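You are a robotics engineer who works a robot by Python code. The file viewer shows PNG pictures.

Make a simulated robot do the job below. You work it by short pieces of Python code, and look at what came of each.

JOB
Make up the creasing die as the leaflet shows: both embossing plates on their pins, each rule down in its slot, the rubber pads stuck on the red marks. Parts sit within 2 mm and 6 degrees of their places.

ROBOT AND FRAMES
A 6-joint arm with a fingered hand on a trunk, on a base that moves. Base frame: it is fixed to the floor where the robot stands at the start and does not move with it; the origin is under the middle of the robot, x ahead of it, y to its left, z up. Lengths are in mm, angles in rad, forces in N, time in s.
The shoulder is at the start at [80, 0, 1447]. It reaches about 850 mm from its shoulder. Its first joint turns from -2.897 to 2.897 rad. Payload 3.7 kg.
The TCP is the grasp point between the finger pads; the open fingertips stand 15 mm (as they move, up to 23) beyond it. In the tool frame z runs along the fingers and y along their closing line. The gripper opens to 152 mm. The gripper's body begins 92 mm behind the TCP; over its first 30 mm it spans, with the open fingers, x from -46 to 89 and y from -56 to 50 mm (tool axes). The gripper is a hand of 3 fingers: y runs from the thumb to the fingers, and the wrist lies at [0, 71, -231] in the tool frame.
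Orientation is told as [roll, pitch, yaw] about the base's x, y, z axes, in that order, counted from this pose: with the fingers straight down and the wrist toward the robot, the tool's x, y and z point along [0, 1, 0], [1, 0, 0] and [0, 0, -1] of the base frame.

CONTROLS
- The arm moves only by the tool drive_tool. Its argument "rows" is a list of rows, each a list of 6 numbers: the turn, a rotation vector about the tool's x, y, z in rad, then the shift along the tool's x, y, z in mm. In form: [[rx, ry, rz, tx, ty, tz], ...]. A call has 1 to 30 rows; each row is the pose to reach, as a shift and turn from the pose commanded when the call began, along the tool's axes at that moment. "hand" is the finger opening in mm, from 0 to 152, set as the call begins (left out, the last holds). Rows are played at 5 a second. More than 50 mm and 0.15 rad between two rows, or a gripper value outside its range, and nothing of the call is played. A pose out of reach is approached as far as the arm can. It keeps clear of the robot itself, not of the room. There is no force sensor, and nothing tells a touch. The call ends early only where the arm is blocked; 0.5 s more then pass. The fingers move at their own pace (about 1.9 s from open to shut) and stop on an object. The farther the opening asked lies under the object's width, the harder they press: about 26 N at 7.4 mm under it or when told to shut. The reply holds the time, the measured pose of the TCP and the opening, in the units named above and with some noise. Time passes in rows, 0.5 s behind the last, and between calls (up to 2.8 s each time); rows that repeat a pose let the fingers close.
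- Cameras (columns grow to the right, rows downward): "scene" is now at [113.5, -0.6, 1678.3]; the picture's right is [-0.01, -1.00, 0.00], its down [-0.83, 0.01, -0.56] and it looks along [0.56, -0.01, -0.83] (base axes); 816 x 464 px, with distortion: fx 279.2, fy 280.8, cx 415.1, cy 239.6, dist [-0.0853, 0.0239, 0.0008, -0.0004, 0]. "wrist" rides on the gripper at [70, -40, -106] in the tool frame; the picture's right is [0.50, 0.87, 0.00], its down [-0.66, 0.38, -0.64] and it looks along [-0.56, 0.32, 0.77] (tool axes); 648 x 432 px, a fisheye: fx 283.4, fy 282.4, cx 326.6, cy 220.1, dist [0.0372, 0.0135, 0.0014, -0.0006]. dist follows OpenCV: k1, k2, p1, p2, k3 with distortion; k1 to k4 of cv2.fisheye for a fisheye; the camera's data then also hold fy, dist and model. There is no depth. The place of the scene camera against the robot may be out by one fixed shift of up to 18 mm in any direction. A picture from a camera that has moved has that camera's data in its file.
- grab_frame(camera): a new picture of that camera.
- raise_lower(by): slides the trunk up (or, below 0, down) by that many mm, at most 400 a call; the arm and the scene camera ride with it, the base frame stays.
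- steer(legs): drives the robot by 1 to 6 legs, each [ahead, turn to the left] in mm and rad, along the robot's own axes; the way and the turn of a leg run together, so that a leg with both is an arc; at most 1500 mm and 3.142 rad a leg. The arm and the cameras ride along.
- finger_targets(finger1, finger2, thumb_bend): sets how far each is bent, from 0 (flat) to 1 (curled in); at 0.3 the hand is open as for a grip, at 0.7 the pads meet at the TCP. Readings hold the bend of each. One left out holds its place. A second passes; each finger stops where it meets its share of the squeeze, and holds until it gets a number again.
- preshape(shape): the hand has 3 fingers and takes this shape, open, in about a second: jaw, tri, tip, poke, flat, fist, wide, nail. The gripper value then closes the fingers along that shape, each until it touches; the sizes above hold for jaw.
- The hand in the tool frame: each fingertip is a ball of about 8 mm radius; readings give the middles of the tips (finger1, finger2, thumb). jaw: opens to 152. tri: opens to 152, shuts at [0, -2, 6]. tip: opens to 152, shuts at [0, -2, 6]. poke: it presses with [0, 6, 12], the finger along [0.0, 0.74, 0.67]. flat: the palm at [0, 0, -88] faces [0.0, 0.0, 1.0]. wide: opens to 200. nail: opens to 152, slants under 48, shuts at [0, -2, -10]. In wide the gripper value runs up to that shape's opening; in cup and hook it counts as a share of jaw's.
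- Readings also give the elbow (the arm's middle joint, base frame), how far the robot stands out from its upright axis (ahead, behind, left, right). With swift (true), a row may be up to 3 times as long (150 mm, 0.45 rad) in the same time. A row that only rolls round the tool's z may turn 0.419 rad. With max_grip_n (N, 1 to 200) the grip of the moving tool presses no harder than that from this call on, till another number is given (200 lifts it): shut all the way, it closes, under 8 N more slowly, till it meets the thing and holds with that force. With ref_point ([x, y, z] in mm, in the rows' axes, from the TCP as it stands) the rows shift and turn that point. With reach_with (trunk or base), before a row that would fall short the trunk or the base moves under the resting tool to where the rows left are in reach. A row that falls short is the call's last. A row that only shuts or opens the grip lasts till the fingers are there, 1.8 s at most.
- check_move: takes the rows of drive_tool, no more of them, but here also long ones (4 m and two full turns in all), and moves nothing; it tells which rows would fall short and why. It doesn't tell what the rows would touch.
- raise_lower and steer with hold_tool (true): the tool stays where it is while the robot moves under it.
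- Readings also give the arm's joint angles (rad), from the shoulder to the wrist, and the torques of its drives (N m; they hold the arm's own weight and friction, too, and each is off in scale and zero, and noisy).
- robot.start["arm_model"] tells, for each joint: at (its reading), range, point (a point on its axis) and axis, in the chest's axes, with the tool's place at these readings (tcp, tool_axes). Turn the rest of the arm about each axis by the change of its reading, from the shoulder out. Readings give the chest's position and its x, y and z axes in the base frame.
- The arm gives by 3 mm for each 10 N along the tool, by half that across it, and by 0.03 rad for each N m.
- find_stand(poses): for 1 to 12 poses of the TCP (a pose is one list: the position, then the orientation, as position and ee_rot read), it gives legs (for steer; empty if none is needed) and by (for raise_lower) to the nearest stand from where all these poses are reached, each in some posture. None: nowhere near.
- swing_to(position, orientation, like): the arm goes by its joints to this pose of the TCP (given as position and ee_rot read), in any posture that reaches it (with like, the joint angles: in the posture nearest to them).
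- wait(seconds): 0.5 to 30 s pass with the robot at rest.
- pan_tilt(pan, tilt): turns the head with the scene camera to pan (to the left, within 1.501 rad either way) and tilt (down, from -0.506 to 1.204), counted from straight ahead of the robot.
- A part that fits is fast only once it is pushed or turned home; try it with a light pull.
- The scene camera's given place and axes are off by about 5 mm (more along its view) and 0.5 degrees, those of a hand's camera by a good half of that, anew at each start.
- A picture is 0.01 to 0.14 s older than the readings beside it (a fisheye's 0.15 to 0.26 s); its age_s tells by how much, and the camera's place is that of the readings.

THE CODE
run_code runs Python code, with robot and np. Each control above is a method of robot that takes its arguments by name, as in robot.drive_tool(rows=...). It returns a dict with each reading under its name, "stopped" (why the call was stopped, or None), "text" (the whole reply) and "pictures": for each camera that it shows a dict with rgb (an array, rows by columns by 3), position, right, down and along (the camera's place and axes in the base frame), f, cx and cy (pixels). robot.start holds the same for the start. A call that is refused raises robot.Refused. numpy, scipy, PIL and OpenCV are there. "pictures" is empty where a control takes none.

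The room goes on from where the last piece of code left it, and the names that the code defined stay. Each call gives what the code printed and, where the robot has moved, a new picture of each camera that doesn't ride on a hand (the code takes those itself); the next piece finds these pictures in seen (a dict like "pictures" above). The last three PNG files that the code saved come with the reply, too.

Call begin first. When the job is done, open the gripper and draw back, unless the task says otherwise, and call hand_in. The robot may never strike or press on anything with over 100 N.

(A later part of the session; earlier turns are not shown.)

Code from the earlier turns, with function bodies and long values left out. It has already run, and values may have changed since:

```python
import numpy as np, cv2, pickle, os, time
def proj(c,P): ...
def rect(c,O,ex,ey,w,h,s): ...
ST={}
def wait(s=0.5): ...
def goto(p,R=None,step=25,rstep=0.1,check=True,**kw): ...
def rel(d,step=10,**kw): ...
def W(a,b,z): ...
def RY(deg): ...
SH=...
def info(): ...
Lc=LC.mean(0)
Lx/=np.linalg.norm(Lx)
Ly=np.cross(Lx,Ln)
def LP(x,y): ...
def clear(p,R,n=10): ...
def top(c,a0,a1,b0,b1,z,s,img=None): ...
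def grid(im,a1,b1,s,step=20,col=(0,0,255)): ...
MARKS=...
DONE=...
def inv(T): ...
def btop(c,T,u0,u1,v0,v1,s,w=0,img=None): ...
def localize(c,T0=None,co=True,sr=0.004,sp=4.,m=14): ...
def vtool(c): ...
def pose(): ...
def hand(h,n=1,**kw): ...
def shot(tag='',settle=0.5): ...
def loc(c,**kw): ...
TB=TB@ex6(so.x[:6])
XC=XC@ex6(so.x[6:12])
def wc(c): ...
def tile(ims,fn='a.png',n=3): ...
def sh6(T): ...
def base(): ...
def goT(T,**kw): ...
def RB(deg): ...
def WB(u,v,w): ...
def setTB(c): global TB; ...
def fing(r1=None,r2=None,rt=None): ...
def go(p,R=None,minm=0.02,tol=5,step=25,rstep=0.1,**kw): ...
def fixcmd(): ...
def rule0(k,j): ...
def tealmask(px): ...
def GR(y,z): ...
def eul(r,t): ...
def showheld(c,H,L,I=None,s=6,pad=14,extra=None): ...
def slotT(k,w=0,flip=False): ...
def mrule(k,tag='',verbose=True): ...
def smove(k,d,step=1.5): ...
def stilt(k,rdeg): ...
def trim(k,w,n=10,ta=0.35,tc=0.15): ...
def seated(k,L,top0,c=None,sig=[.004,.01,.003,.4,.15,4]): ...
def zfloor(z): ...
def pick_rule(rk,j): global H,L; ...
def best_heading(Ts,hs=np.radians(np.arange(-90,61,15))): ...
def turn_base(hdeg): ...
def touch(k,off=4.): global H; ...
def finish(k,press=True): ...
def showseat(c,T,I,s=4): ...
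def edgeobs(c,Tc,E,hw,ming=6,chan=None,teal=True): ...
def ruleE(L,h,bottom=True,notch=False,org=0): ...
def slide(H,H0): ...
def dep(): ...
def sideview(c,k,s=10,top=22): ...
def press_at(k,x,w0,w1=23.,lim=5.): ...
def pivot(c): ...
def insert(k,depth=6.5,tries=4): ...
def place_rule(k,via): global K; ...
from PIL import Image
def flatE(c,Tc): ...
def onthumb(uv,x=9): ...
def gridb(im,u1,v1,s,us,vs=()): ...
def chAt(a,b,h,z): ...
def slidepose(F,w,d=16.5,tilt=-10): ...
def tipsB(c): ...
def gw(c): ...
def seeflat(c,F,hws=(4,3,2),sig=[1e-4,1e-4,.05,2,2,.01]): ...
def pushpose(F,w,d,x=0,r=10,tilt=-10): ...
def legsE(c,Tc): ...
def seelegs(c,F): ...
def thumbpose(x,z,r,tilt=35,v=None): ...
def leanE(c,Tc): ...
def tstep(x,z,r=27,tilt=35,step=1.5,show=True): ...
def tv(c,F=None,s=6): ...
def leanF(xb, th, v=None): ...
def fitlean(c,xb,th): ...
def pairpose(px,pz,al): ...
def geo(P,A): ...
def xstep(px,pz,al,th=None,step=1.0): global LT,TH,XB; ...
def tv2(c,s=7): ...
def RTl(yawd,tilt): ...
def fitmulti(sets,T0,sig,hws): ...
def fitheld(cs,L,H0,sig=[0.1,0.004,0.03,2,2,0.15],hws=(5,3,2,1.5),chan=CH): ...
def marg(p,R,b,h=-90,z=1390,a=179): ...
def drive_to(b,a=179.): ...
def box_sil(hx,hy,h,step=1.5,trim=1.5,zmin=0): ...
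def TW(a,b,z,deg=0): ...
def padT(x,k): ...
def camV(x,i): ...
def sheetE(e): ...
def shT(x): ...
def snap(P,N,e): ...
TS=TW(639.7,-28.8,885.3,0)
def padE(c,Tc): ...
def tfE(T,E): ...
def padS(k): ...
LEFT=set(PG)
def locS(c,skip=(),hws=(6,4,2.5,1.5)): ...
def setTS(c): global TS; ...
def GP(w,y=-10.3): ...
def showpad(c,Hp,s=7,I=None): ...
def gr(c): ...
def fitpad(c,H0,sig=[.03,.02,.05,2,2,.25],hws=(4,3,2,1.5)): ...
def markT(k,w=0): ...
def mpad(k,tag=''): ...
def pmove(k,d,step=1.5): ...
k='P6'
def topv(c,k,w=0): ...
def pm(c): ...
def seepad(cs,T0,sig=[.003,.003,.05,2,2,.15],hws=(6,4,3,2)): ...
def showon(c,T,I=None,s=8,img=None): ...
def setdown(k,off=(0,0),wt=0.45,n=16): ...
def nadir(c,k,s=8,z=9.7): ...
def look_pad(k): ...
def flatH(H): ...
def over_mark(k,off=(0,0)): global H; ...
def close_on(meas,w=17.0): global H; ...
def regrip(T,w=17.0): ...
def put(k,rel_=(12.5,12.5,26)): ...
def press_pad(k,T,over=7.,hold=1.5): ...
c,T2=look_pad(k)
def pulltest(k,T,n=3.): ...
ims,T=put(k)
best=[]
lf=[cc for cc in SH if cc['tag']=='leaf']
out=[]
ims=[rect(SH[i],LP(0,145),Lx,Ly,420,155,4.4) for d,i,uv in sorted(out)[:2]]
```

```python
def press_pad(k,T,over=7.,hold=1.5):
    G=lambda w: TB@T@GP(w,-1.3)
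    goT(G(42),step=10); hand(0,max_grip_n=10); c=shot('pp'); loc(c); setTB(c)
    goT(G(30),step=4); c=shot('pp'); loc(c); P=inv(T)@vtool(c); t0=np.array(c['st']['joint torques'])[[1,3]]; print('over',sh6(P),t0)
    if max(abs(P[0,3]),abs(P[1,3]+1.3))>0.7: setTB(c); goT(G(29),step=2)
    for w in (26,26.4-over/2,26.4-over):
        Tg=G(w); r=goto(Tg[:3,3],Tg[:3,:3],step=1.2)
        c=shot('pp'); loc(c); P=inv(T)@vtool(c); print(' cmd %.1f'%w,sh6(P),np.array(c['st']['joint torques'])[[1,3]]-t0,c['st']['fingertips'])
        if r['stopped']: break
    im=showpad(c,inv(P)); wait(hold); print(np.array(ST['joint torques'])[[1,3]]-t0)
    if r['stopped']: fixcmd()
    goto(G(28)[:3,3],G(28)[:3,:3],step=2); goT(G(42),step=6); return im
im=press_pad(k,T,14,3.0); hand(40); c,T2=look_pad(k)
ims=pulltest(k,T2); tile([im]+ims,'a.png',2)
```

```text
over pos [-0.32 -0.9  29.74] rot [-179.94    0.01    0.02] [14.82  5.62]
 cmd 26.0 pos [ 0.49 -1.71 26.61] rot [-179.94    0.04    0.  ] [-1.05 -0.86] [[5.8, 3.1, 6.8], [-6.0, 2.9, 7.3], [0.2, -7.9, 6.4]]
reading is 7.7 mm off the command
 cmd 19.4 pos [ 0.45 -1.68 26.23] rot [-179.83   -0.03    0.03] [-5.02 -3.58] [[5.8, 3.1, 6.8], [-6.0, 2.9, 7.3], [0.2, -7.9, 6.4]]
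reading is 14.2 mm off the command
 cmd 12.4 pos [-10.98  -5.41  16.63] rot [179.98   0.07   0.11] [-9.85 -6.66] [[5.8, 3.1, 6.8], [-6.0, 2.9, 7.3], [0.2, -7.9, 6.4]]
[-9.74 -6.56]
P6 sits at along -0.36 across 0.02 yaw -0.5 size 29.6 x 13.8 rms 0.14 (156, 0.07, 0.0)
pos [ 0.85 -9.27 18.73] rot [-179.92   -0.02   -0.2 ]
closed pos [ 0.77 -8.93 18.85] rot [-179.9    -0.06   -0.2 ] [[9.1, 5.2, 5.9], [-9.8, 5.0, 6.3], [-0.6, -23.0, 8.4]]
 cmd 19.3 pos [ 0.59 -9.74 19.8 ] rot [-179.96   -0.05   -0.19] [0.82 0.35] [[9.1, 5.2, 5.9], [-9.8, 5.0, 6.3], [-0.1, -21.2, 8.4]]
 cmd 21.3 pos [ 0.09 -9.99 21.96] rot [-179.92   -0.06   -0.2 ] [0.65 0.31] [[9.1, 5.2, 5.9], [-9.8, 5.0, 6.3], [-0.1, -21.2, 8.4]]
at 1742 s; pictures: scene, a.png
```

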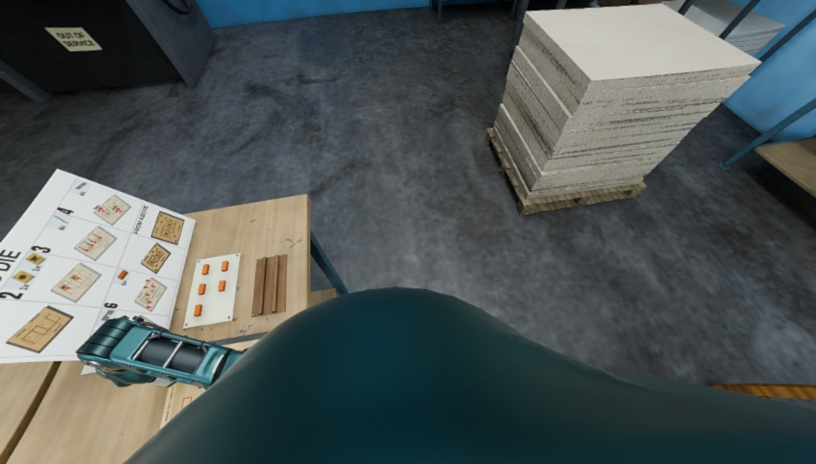

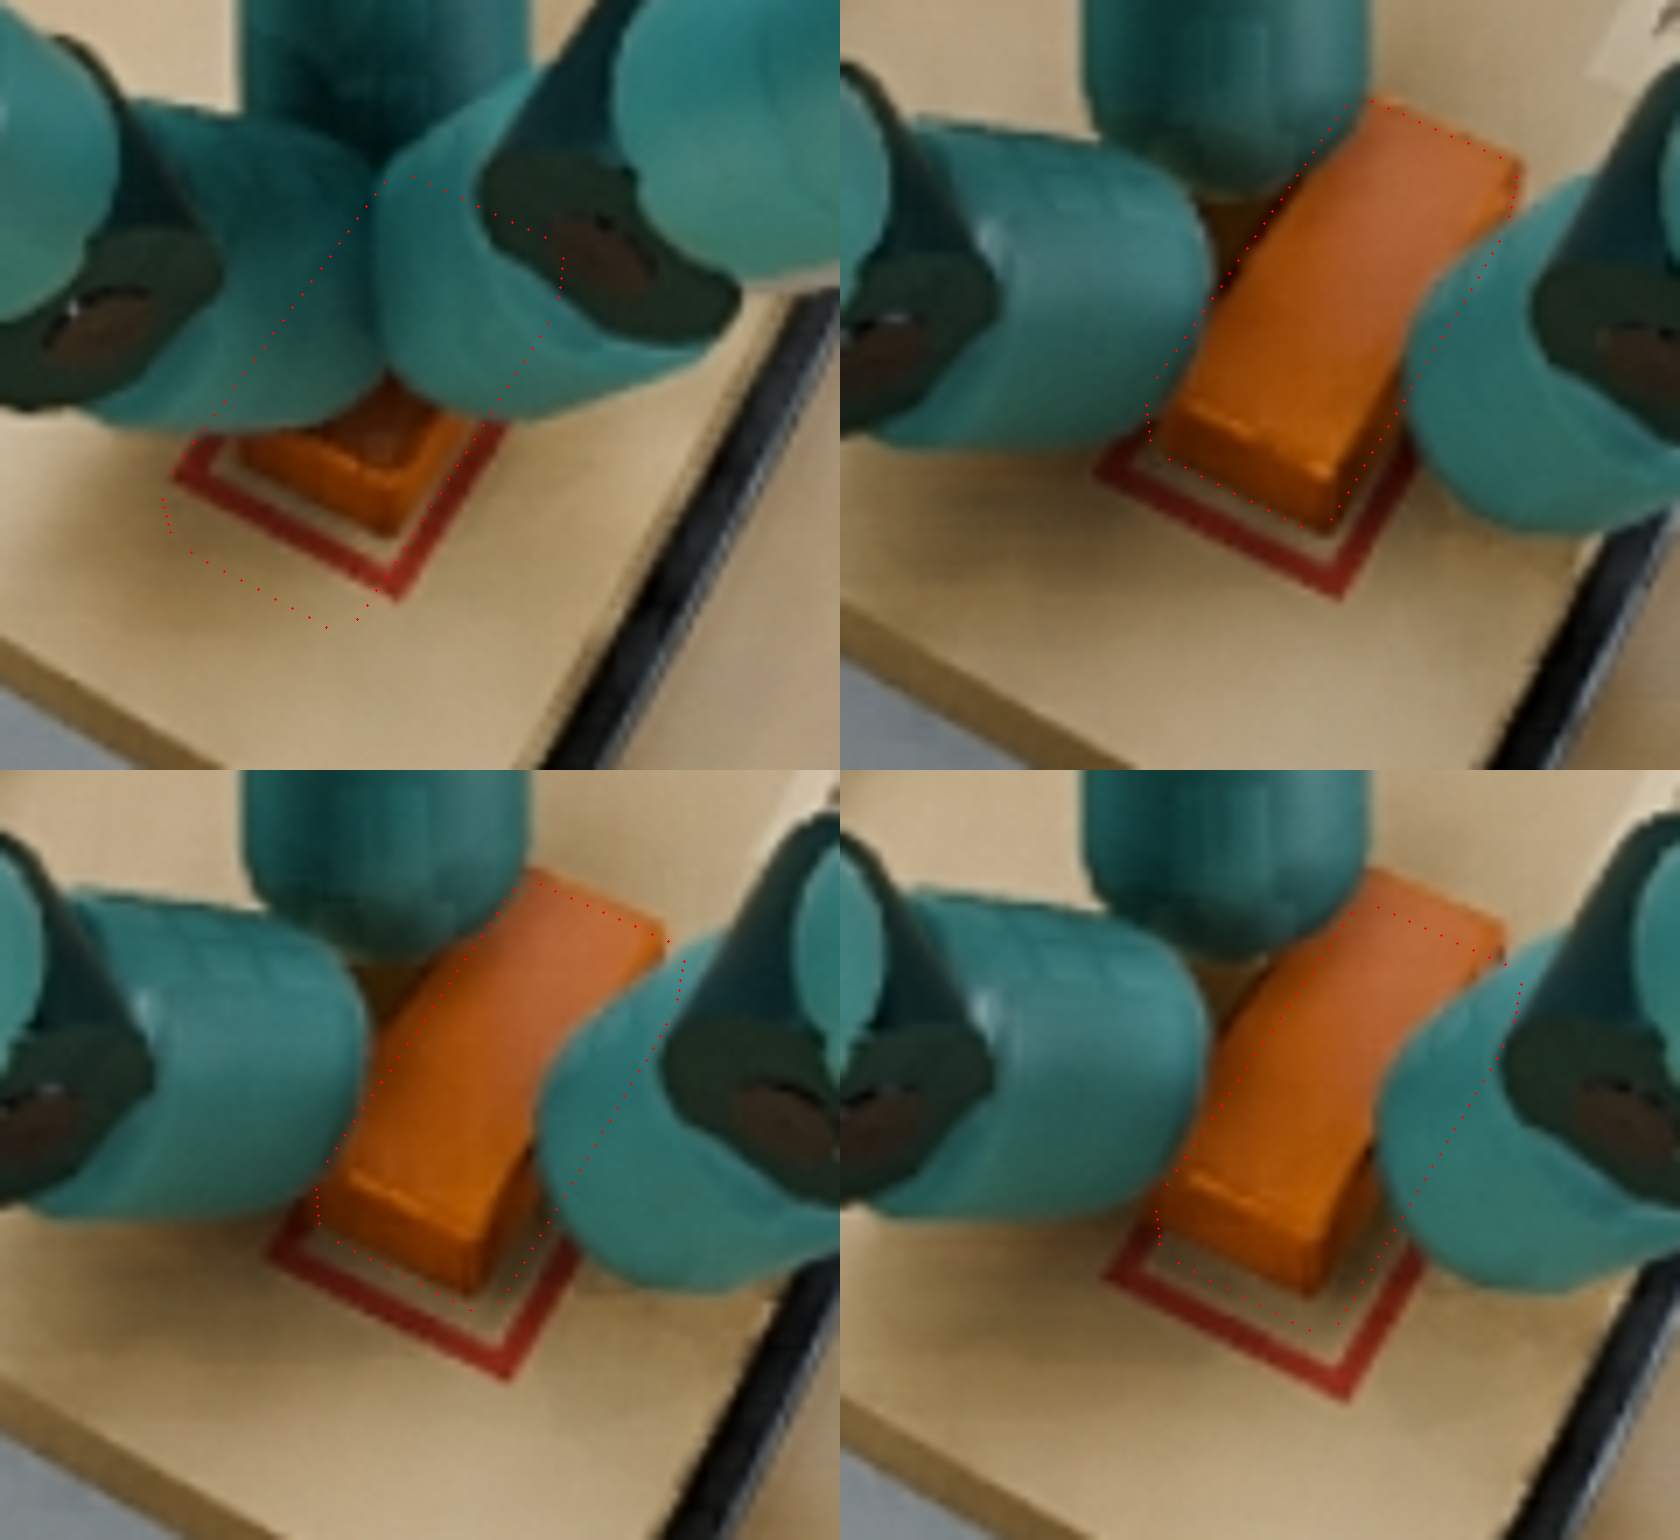

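```python
H=flatH(eul([180,0,0],[-0.3,-8.0,18.3])); ims,T=put(k)
tile(ims,'a.png',2)
```

```text
free fit pos [-0.39 -8.55 17.82] rot [-178.77   -0.43    0.2 ] 28 0.14
in hand pos [-0.58 -8.37 18.13] rot [-179.69   -0.76    0.17] 29 0.14 0.0 [[9.1, 5.2, 5.9], [-9.8, 5.0, 6.3], [-0.1, -21.2, 8.4]]
735 hover along 0.61 across -0.06 w 12.78 (cmd 12.00) [0. 0. 0.] (50, 0.04) [14.98  5.59]
736 start along 0.74 across 0.61 w 2.74 (cmd 2.50) [0.1 0.  0. ] (48, 0.04) [14.36  5.62]
737 down along -0.63 across 0.00 w 1.18 (cmd 1.30) [ 0.1 -0.   0.1] (54, 0.04) [14.85  5.58]
738 down along 0.21 across -1.17 w 1.03 (cmd 1.30) [ 0.1 -0.   0. ] (55, 0.06) [14.83  5.37]
739 down along -0.73 across -0.75 w 1.00 (cmd 1.30) [ 0.1 -0.   0. ] (53, 0.05) [14.37  5.41]
740 down along -0.71 across -0.66 w 0.50 (cmd 0.50) [0.1 0.  0. ] (55, 0.08) [13.68  5.03]
741 down along -0.33 across -0.49 w 0.47 (cmd 0.00) [0.1 0.  0. ] (50, 0.05) [14.27  5.06]
742 down along -0.51 across -0.64 w 0.44 (cmd -0.50) [ 0.1 -0.   0. ] (54, 0.08) [13.62  4.85]
True
[[11.7, 6.8, 6.1], [-10.7, 5.6, 6.2], [0.2, -28.4, 7.6]]
P6 sits at along -1.48 across -0.33 yaw -1.5 size 29.5 x 13.4 rms 0.13 (157, 0.08, 0.0)
at 1758 s; pictures: scene, a.png
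```

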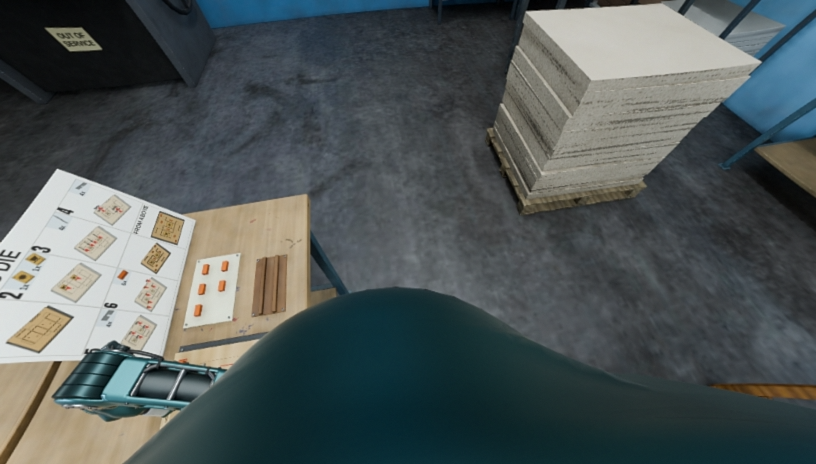

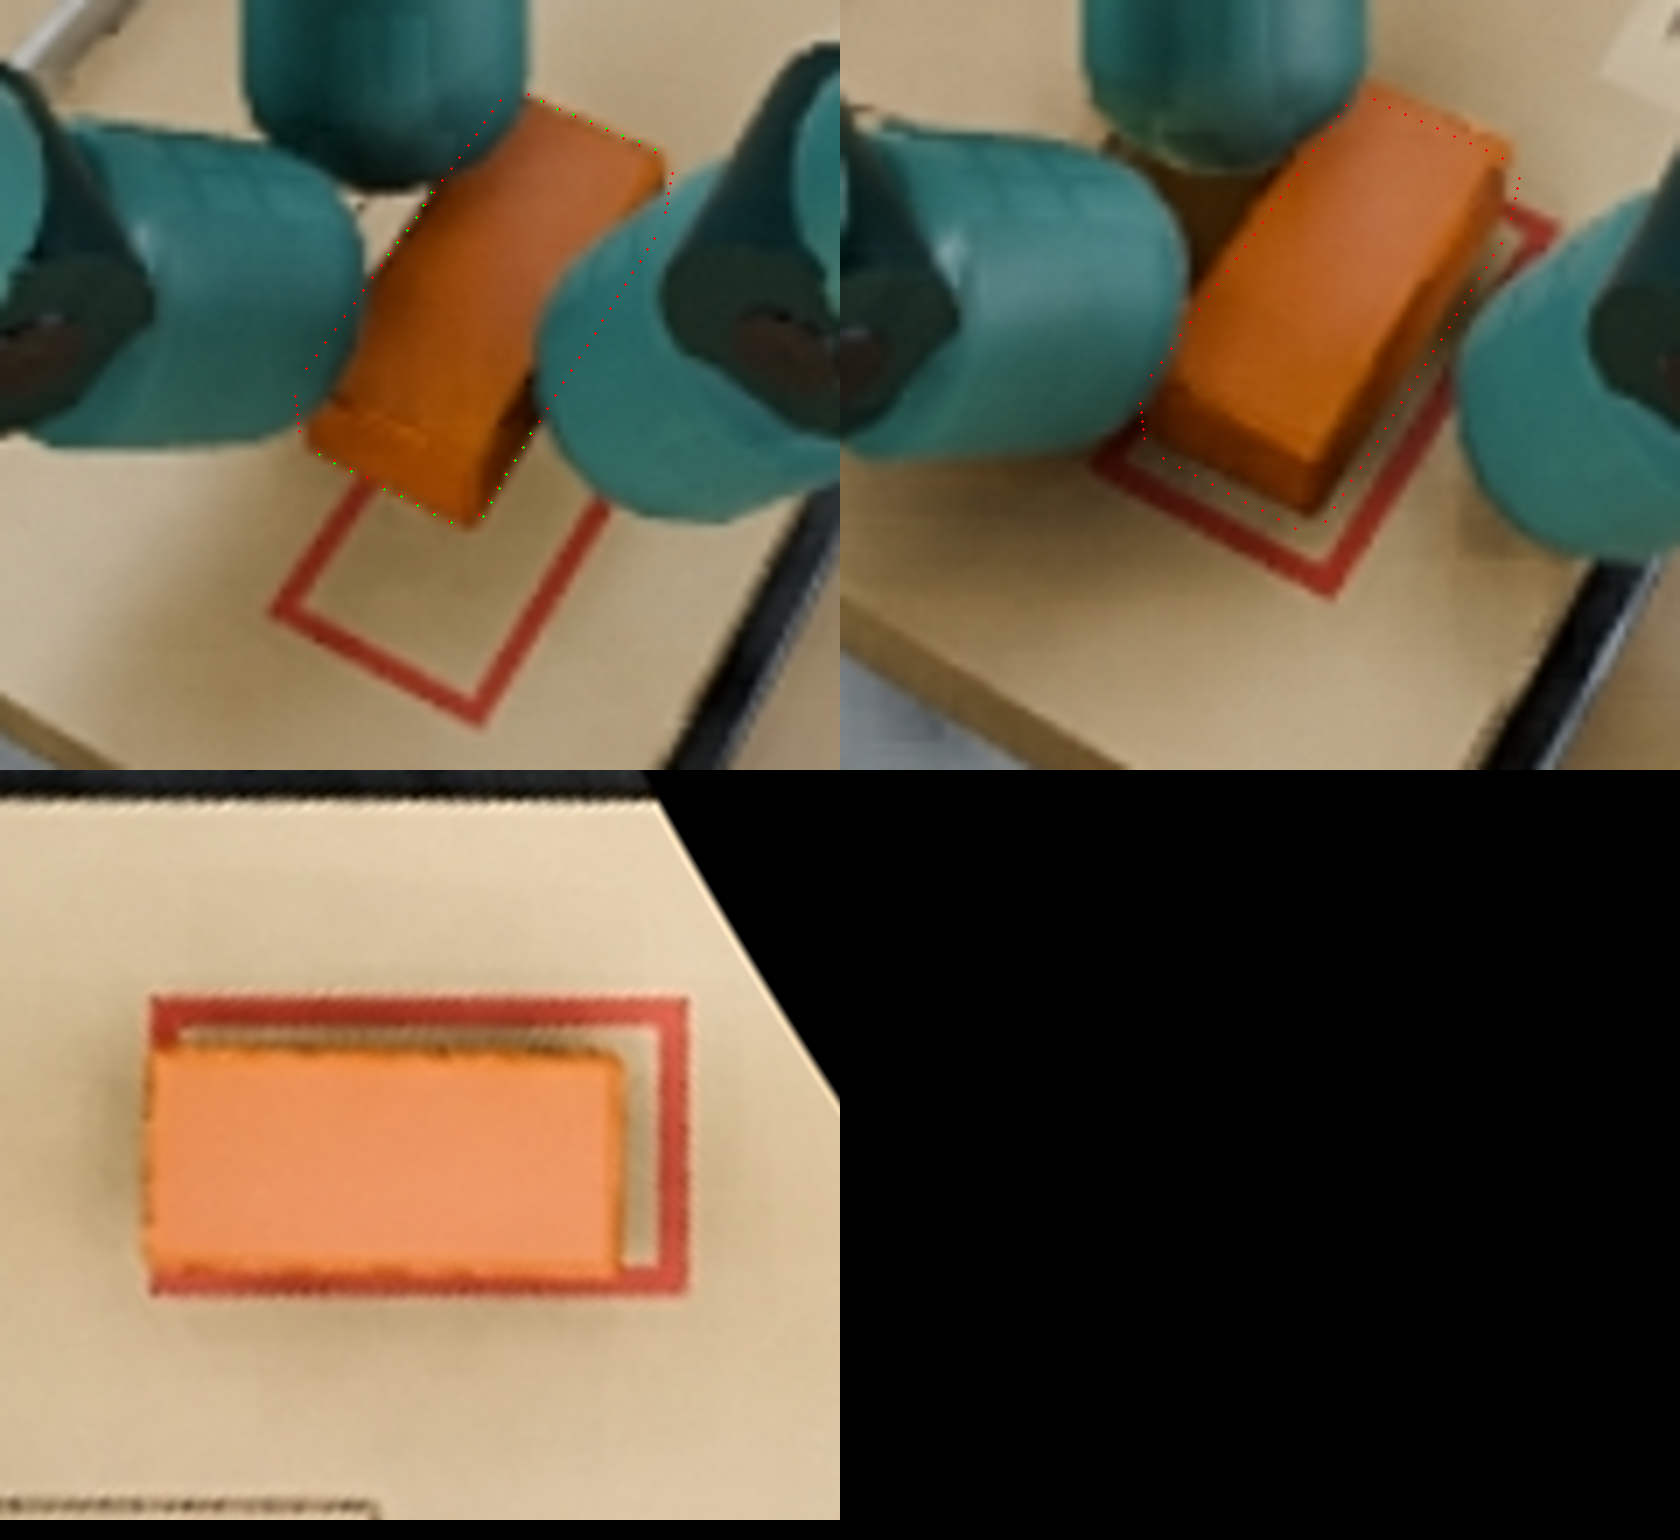

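```python
im=press_pad(k,T,10,2.0); c,T=look_pad(k)
def NP(x,w=17.3): return TB@T@eul([180,0,0],[x,3,w])
goT(NP(-36,42),step=10); goT(NP(-36,24),step=4); c=shot('n'); loc(c); setTB(c)
ims=[]; s0=None
for x in (-34,-31.5,-30.5,-29.5,-28.7,-27.9,-27.1,-26.3):
    goT(NP(x),step=1.5); c=shot('n'); loc(c); P=inv(T)@vtool(c); Tn,s=nadir(c,k,z=10.7); xx=(inv(markT(k))@Tn)[0,3]
    print(x,P[:3,3].round(2),s,np.array(c['st']['joint torques'])[[0,1,3]]); ims.append(btop(c,c['T'],90,135,-178,-126,9,0))
    if s0 is None: s0=xx
    if xx-s0>0.9: break
tile(ims,'a.png',4)
```

```text
over pos [ 0.09 -0.78 30.41] rot [-179.97    0.01    0.18] [14.81  5.6 ]
 cmd 26.0 pos [-0.23 -1.31 26.7 ] rot [-179.98   -0.01    0.21] [ 0.13 -0.25] [[6.3, 2.5, 7.5], [-5.9, 2.9, 6.9], [0.7, -7.1, 5.5]]
reading is 5.5 mm off the command
 cmd 21.4 pos [-0.27 -1.12 26.32] rot [-179.89   -0.03   -0.02] [-2.86 -2.07] [[6.3, 2.5, 7.5], [-5.9, 2.9, 6.9], [0.7, -7.1, 5.5]]
reading is 10.4 mm off the command
 cmd 16.4 pos [-0.38 -1.14 26.04] rot [-179.75   -0.08    0.  ] [-6.26 -4.15] [[6.3, 2.5, 7.5], [-5.9, 2.9, 6.9], [0.7, -7.1, 5.5]]
[-6.21 -4.22]
P6 sits at along -1.17 across -0.38 yaw -1.3 size 29.6 x 13.2 rms 0.11 (149, 0.07, 0.0)
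-34 [-34.09   2.91  17.42] along 3.25 across 0.17 yaw 0.2 size 20.9 x 13.9 rms 0.82 [-0.57 14.52  5.5 ]
-31.5 [-32.09   3.46  17.19] along 2.69 across 0.63 yaw 0.5 size 16.2 x 13.3 rms 1.83 [-0.03 14.22  5.31]
-30.5 [-31.88   3.37  17.2 ] along -33.45 across 58.91 yaw -61.5 size 147.4 x 4.5 rms 0.60 [-0.09 14.8   5.27]
-29.5 [-29.52   3.09  17.8 ] along 2.04 across 1.87 yaw 21.1 size 11.1 x 13.2 rms 1.85 [-0.69 14.74  5.45]
-28.7 [-28.63   3.26  17.68] along 7.23 across 1.89 yaw 9.2 size 19.9 x 12.5 rms 1.77 [-0.56 14.64  5.53]
at 1783 s; pictures: scene, a.png
```

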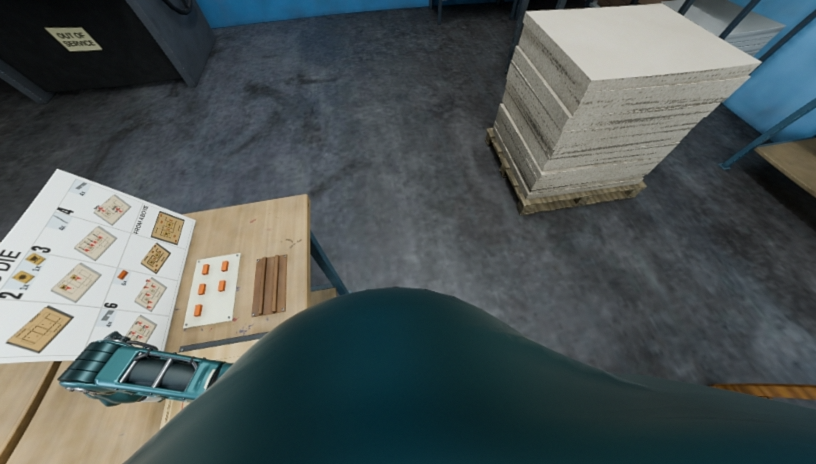

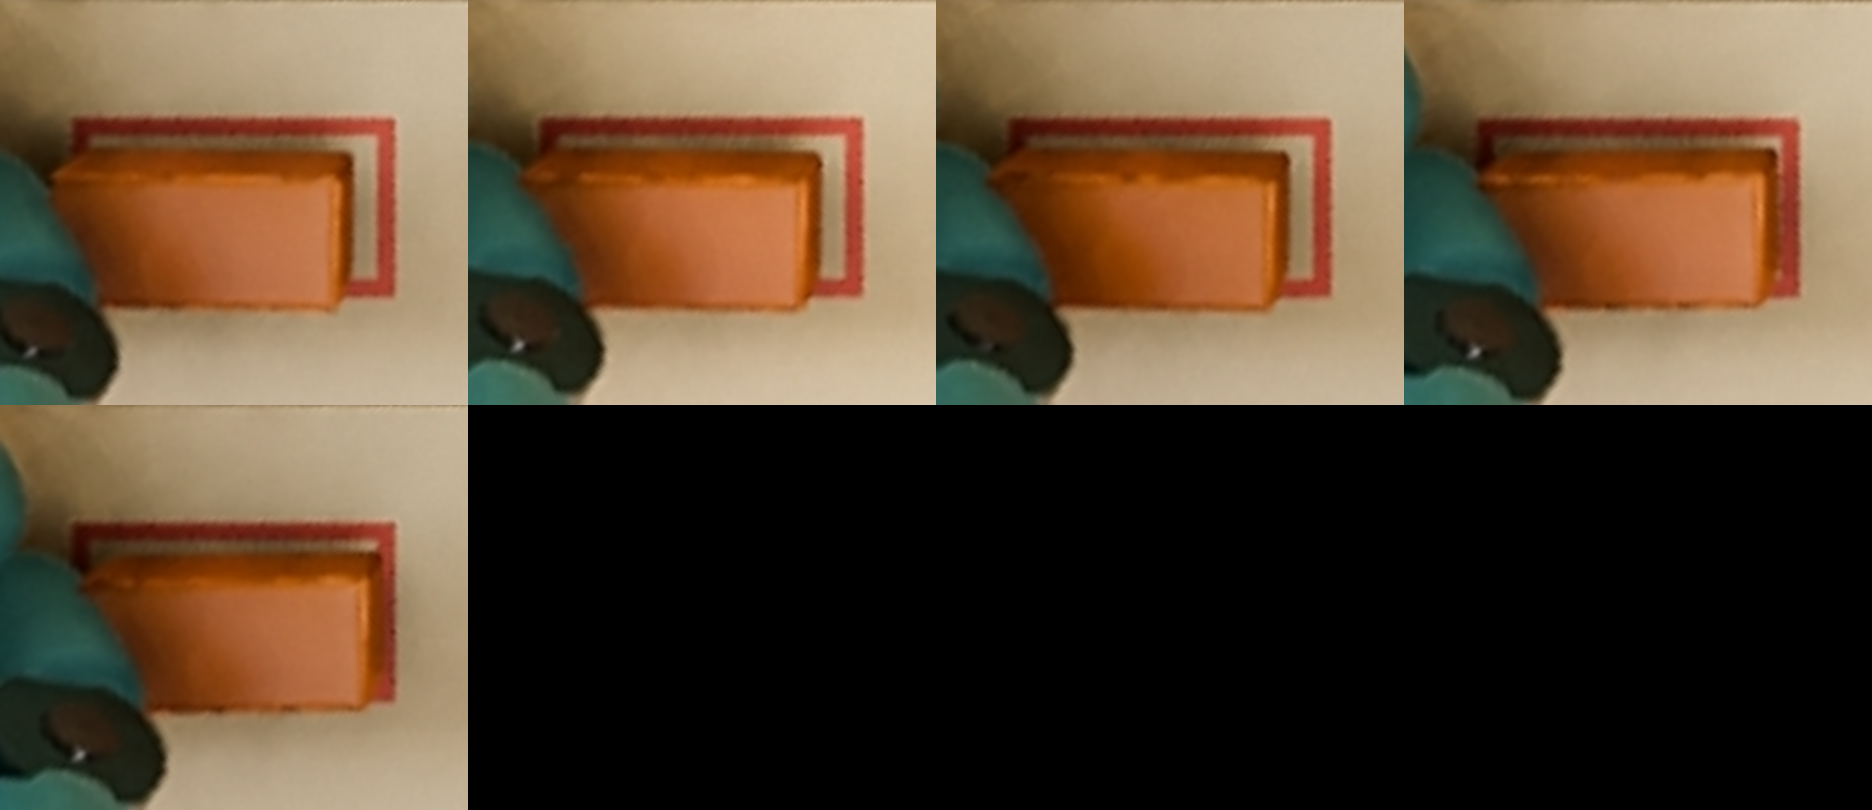

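```python
src='''
OFF=(0.0,-0.6)
def padoff(k,T): E=inv(markT(k))@T; return np.hypot(E[0,3],E[1,3]),abs(np.degrees(np.arctan2(E[1,0],E[0,0])))
def look_pad(k):
    u,v,o=MARKS[k]; R=RB(180 if o else -90)
    go(WB(u,v,44)+R@np.array([-57,30,0]),R,step=12); c=shot('chk'); loc(c); T,s=nadir(c,k,z=10.7)
    print(k,'sits at',s,c['fit']); return c,T
def settle(k,ims,T,tol=1.0,n=2,**kw):
    for i in range(n):
        d,a=padoff(k,T)
        if d<tol and a<3: break
        if d>6 or a>15: raise Exception('pad far off')
        regrip(T); ims,T=put(k,**kw)
    return ims,T
_mp=mpad if '_mp' not in globals() else _mp
import io,contextlib
def mpad(k,tag=''):
    if tag=='down':
        with contextlib.redirect_stdout(io.StringIO()) as f: r=_mp(k,tag)
        global LASTMP; LASTMP=f.getvalue(); return r
    return _mp(k,tag)
_sd=setdown if '_sd' not in globals() else _sd
def setdown(*a,**kw):
    r=_sd(*a,**kw); print(LASTMP,end=''); return r
'''
open('lib20.py','w').write(src); exec(src)
goT(NP(-34),step=2); goT(NP(-36,42),step=6); hand(40); c,T=look_pad(k)
ims,T=settle(k,[],T,n=3); print(padoff(k,T))
tile(ims,'a.png',2)
```

```text
P6 sits at along 1.64 across -0.15 yaw 0.4 size 29.5 x 13.2 rms 0.24 (157, 0.06, 0.0)
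before pos [-0.39 -9.79 17.04] rot [-179.78   -0.03    0.25]
closed pos [-0.35 -9.61 17.62] rot [-179.82    0.01    0.25] [[9.3, 5.0, 7.0], [-8.9, 4.8, 7.3], [-0.2, -21.0, 7.8]]
free fit pos [ 1.36 -9.08 16.89] rot [-176.4    -0.7    -0.27] 29 0.16
in hand pos [ 1.08 -8.74 17.38] rot [-179.27   -1.13   -0.38] 30 0.32 0.0 [[9.3, 5.0, 7.0], [-8.9, 4.8, 7.3], [-0.2, -21.0, 7.8]]
762 hover along 1.36 across 0.01 w 11.94 (cmd 12.00) [ 0.2 -0.1  0. ] (55, 0.07) [14.8   5.54]
763 start along 0.06 across -0.53 w 2.99 (cmd 2.50) [ 0.2 -0.1  0.1] (59, 0.07) [14.49  5.6 ]
766 down along -0.17 across -0.72 w 0.27 (cmd -0.65) [ 0.2 -0.1  0.1] (57, 0.06) [13.68  5.02]
True
[[11.3, 7.3, 7.0], [-11.4, 7.2, 6.6], [-0.4, -26.8, 7.1]]
P6 sits at along -0.11 across -0.71 yaw 0.3 size 29.2 x 13.3 rms 0.23 (156, 0.07, 0.0)
(np.float64(0.7195048081973909), np.float64(0.34065436998928733))
at 1811 s; pictures: scene, a.png
```

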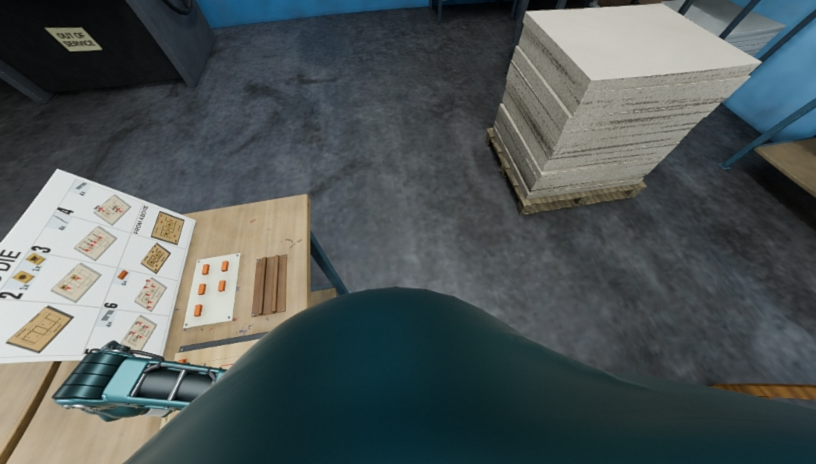

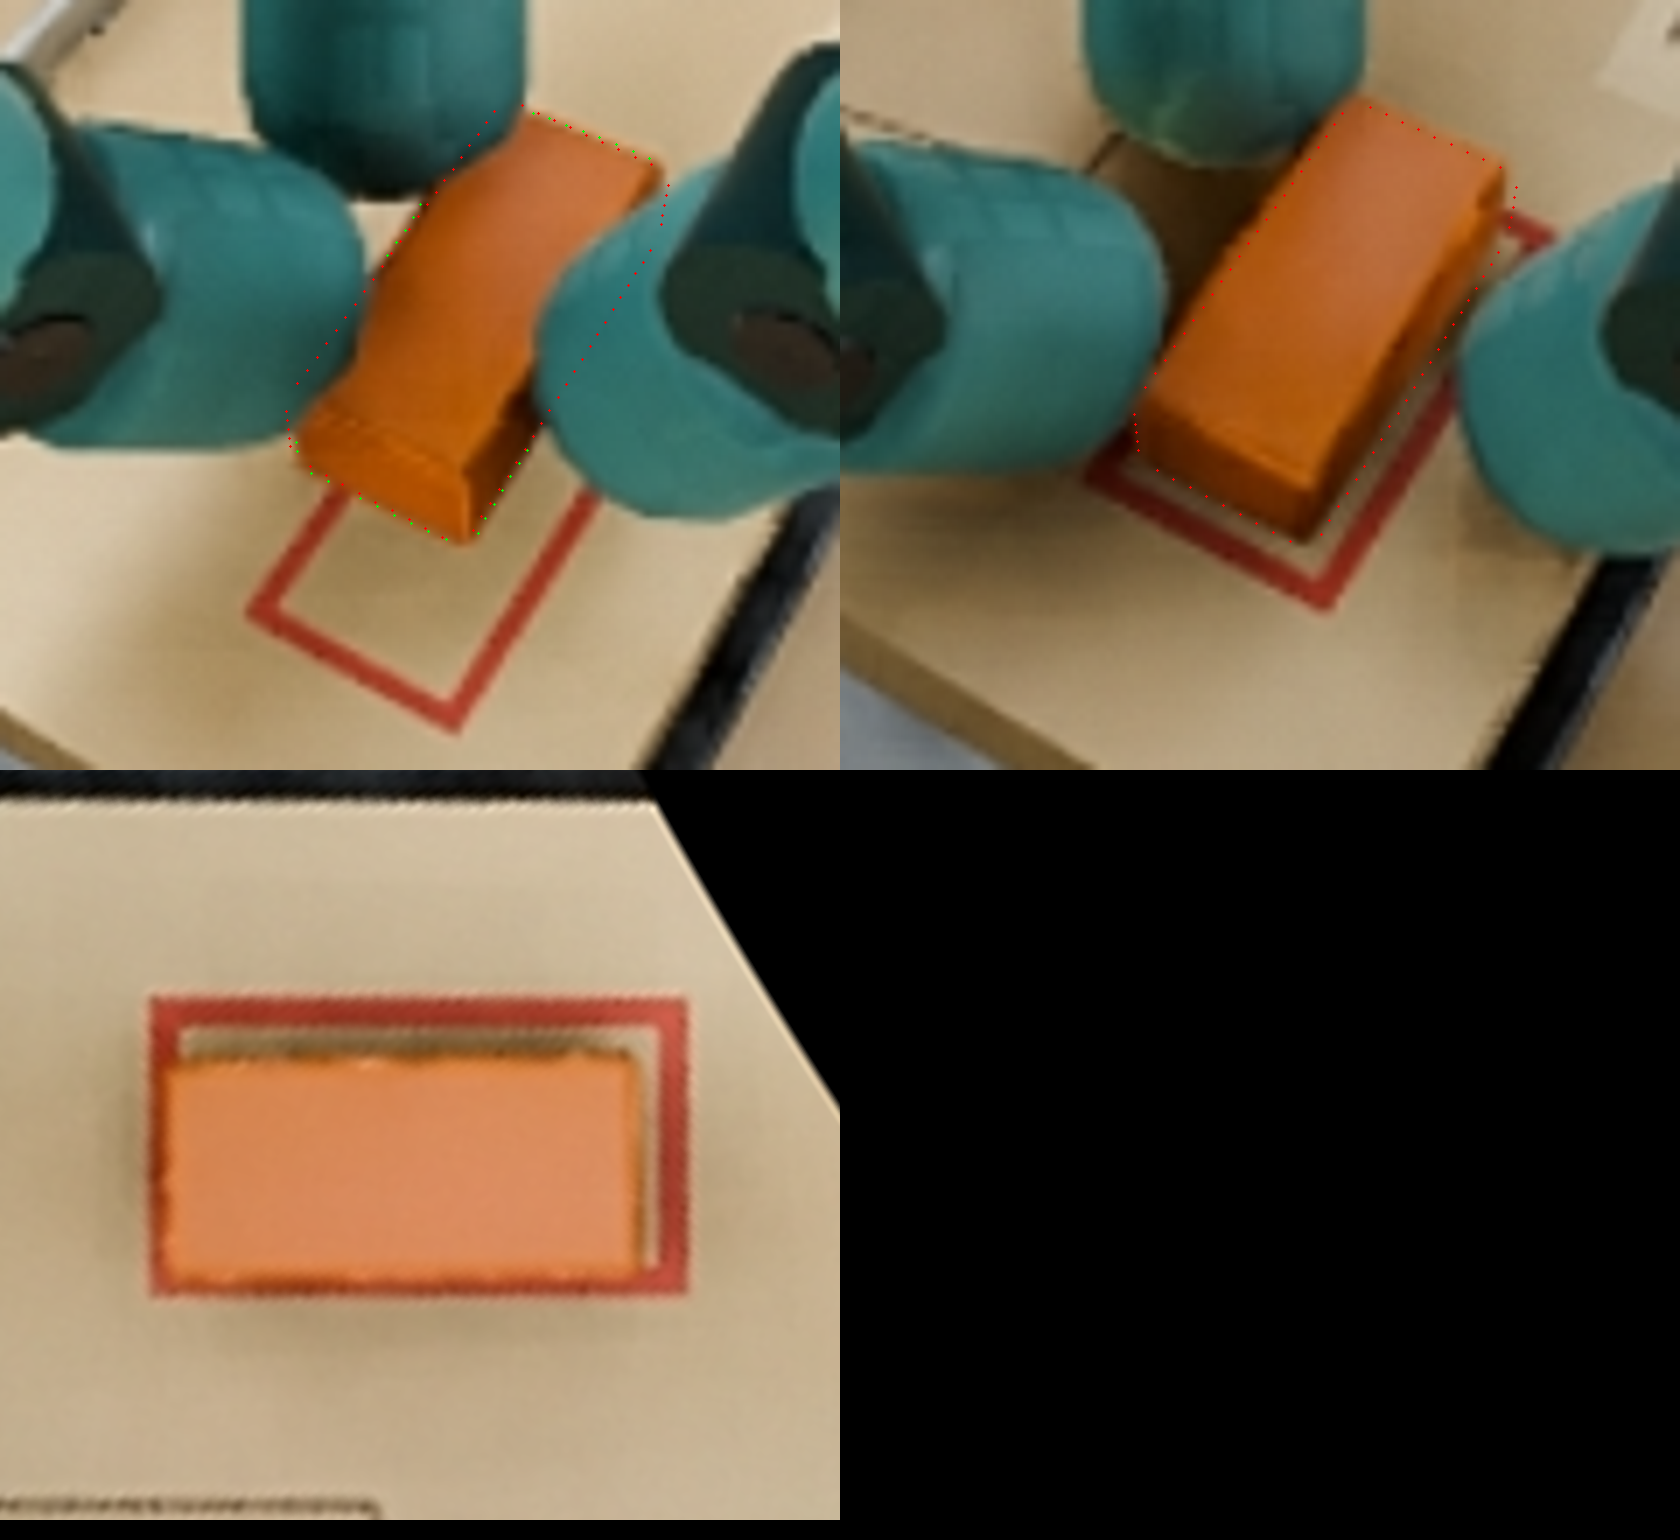

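```python
src='''
def press_pad(k,T,over=12.,hold=2.0):
    G=lambda w: TB@T@GP(w,-1.3)
    goT(G(42),step=10); hand(0,max_grip_n=10); c=shot('pp'); loc(c); setTB(c)
    goT(G(30),step=4); c=shot('pp'); loc(c); P=inv(T)@vtool(c); t0=np.array(c['st']['joint torques'])[[1,3]]
    if max(abs(P[0,3]),abs(P[1,3]+1.3))>0.7: setTB(c); goT(G(29),step=2)
    for w in (26,26.4-over/2,26.4-over):
        Tg=G(w); r=goto(Tg[:3,3],Tg[:3,:3],step=1.2)
        c=shot('pp'); localize(c,T0=T@GP(26.3,-1.3)@XC,m=5); P=inv(T)@vtool(c); print(' press cmd %.1f'%w,P[:3,3].round(1),np.array(c['st']['joint torques'])[[1,3]]-t0)
        if r['stopped'] or P[2,3]<24: break
    im=showpad(c,inv(P)); wait(hold)
    if r['stopped']: fixcmd()
    goto(G(28)[:3,3],G(28)[:3,:3],step=2); goT(G(42),step=6); hand(30); return im
def ride(b,z=965):
    """hand to a safe riding pose, then drive"""
    p,R=pose()
    if p[2]<z-1: go(np.r_[p[:2],z],step=10)
    if abs(base()[1]-b)>10:
        go(W(590,base()[1]-80-190,z),RY(-165),step=15); drive_to(b)
def pick_pad(j):
    global H
    Tp=lambda: TS@padS(j)
    T=Tp()@GP(48,-9.5); T0=Tp()@GP(70,-45); print('clear',clear(T0[:3,3],T0[:3,:3]))
    goT(T0,step=15,max_grip_n=5); fing(12.5,12.5,28); c=shot('pad'); locS(c,hws=(10,6,4,2.5,1.5)); print(c['sfit']); assert c['sfit'][1]<0.4 and c['sfit'][0][0]>20; setTS(c)
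    goT(Tp()@GP(32,-9.5),step=8); c=shot('pad'); locS(c); print(c['sfit']); setTS(c); ims=[showpad(c,inv(c['S'])@padS(j))]
    assert c['sfit'][1]<0.4
    goT(Tp()@GP(17.5,-9.5),step=3)
    close_on(lambda c: inv(padS(j))@locS(c,skip=(j,)),17.0); LEFT.discard(j)
    rel([0,0,14],step=4); c=shot('pad'); H1,I=fitpad(c,H,sig=[.01,.01,.008,2,2,.2]); print('lifted',sh6(H1),I['n'],I['rms'],ST['fingertips']); ims.append(showpad(c,H1,I=I))
    assert I['n']>18 and I['rms']<0.5
    H=flatH(H1); goT(Tp()@GP(70,-45),step=10); return ims
'''
open('lib21.py','w').write(src); exec(src)
im=press_pad(k,T); c,T=look_pad(k); RES={'P6':padoff(k,T)}
ride(300)
Tt=TS@padS('F1')@GP(70,-45); goT(Tt,step=15); c=shot('pad'); locS(c,hws=(10,6,4,2.5,1.5)); print(c['sfit']); setTS(c); info()
Image.fromarray(c['rgb']).resize((1620,1080),Image.BICUBIC).save('a.png')
cw=wc(c); grid(top(cw,680,830,-120,90,879,5),830,90,5).save('b.png')
```

```text
press cmd 26.0 [-0.2 -0.6 26.4] [-0.55 -0.31]
reading is 5.3 mm off the command
 press cmd 20.4 [-0.3 -0.6 25.9] [-3.68 -2.47]
reading is 10.8 mm off the command
 press cmd 14.4 [-0.2 -0.5 25.4] [-7.04 -4.94]
P6 sits at along -0.15 across -0.74 yaw 0.2 size 29.2 x 13.2 rms 0.24 (151, 0.06, 0.0)
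base [180.5   298.7    -1.567]
([79, 222], 0.25, 0.0)
tcp [650.3 -27.8 955.7] rp [ 0. -0.] yawT 179.7 q [-1.01  0.57  0.    1.39  0.35 -1.35  2.63] grip 30.2 t 1835.7
at 1836 s; pictures: scene, a.png, b.png
```

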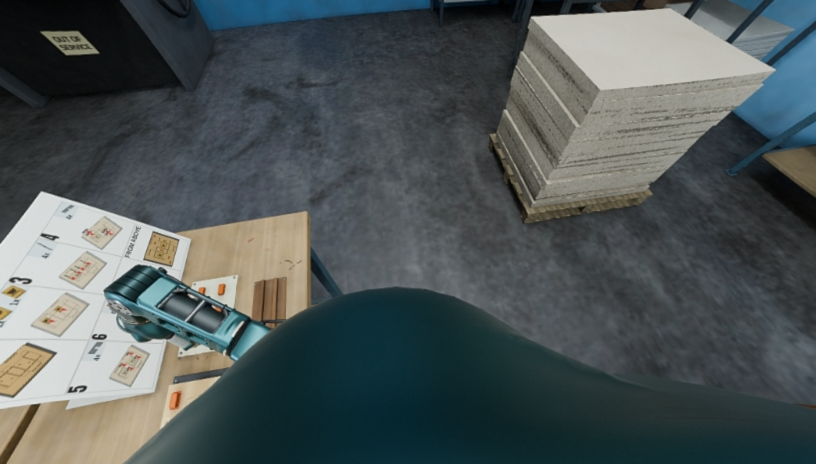

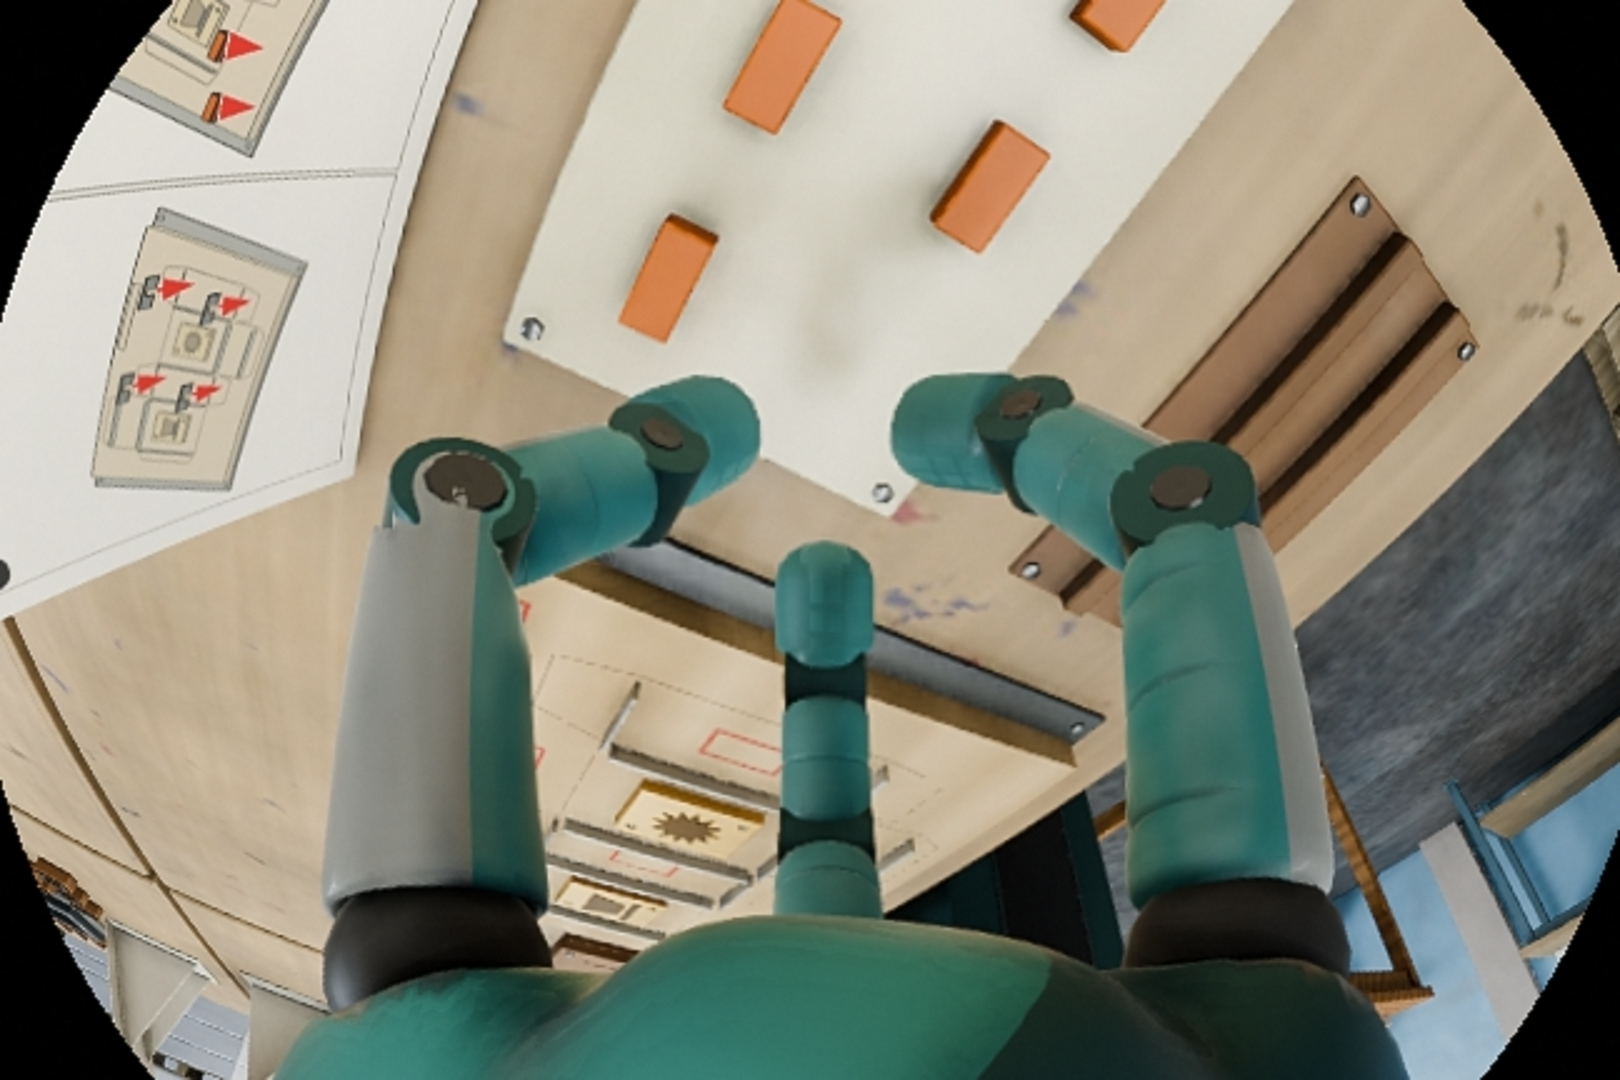

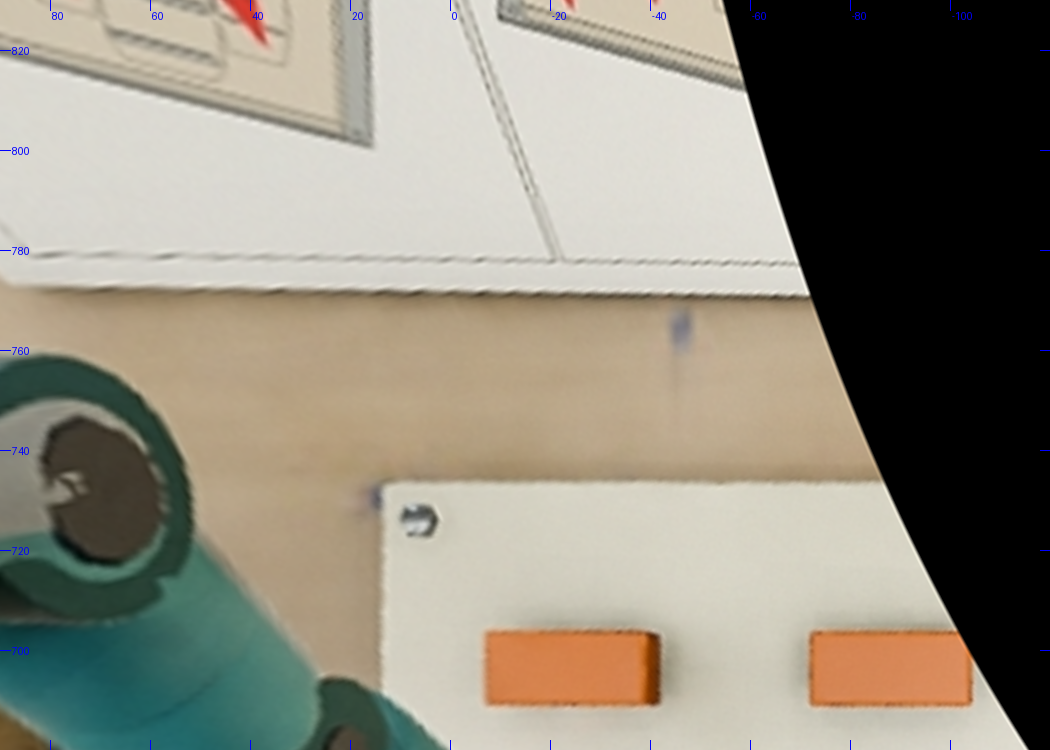

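```python
ims0=pick_pad('F1'); ride(460)
k='P5'; ims,T=put(k); DONE.add(k); tile(ims0+ims,'a.png',2) ; print(padoff(k,T))
```

```text
clear (72, 939)
([77, 227], 0.24, 0.01)
([82, 219], 0.27, 0.04)
before pos [-0.07 -9.15 16.84] rot [-179.91    0.13    0.35]
closed pos [-0.09 -9.34 17.04] rot [-179.94    0.1     0.37] [[9.1, 4.7, 7.6], [-9.1, 5.2, 7.3], [0.3, -20.5, 7.8]]
lifted pos [ 0.76 -8.84 16.98] rot [-179.19   -0.15   -0.41] 29 0.19 [[9.1, 4.7, 7.6], [-9.1, 5.2, 7.3], [0.3, -20.5, 7.8]]
base [179.    459.7    -1.567]
free fit pos [ 0.81 -9.4  17.01] rot [-172.17   -0.07   -0.09] 30 0.11
in hand pos [ 0.84 -8.88 16.87] rot [-178.95   -0.32   -0.71] 30 0.34 0.03 [[9.1, 4.7, 7.6], [-9.1, 5.2, 7.3], [0.3, -20.5, 7.8]]
782 hover along 0.56 across -0.10 w 11.79 (cmd 12.00) [ 0.3 -0.1  0.2] (170, 0.08) [13.54  5.64]
783 start along 0.63 across 0.45 w 3.18 (cmd 2.50) [ 0.3 -0.  -0.3] (165, 0.07) [13.63  5.63]
787 down along 0.07 across -0.64 w 0.69 (cmd -1.54) [ 0.5 -0.  -0.3] (160, 0.07) [10.72  3.95]
True
[[9.4, 6.5, 6.4], [-9.6, 5.7, 7.2], [0.2, -29.6, 7.1]]
P5 sits at along -0.49 across -0.97 yaw -0.6 size 29.4 x 13.2 rms 0.15 (208, 0.05, 0.0)
(np.float64(1.0893070196519767), np.float64(0.591513889637167))
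at 1869 s; pictures: scene
```

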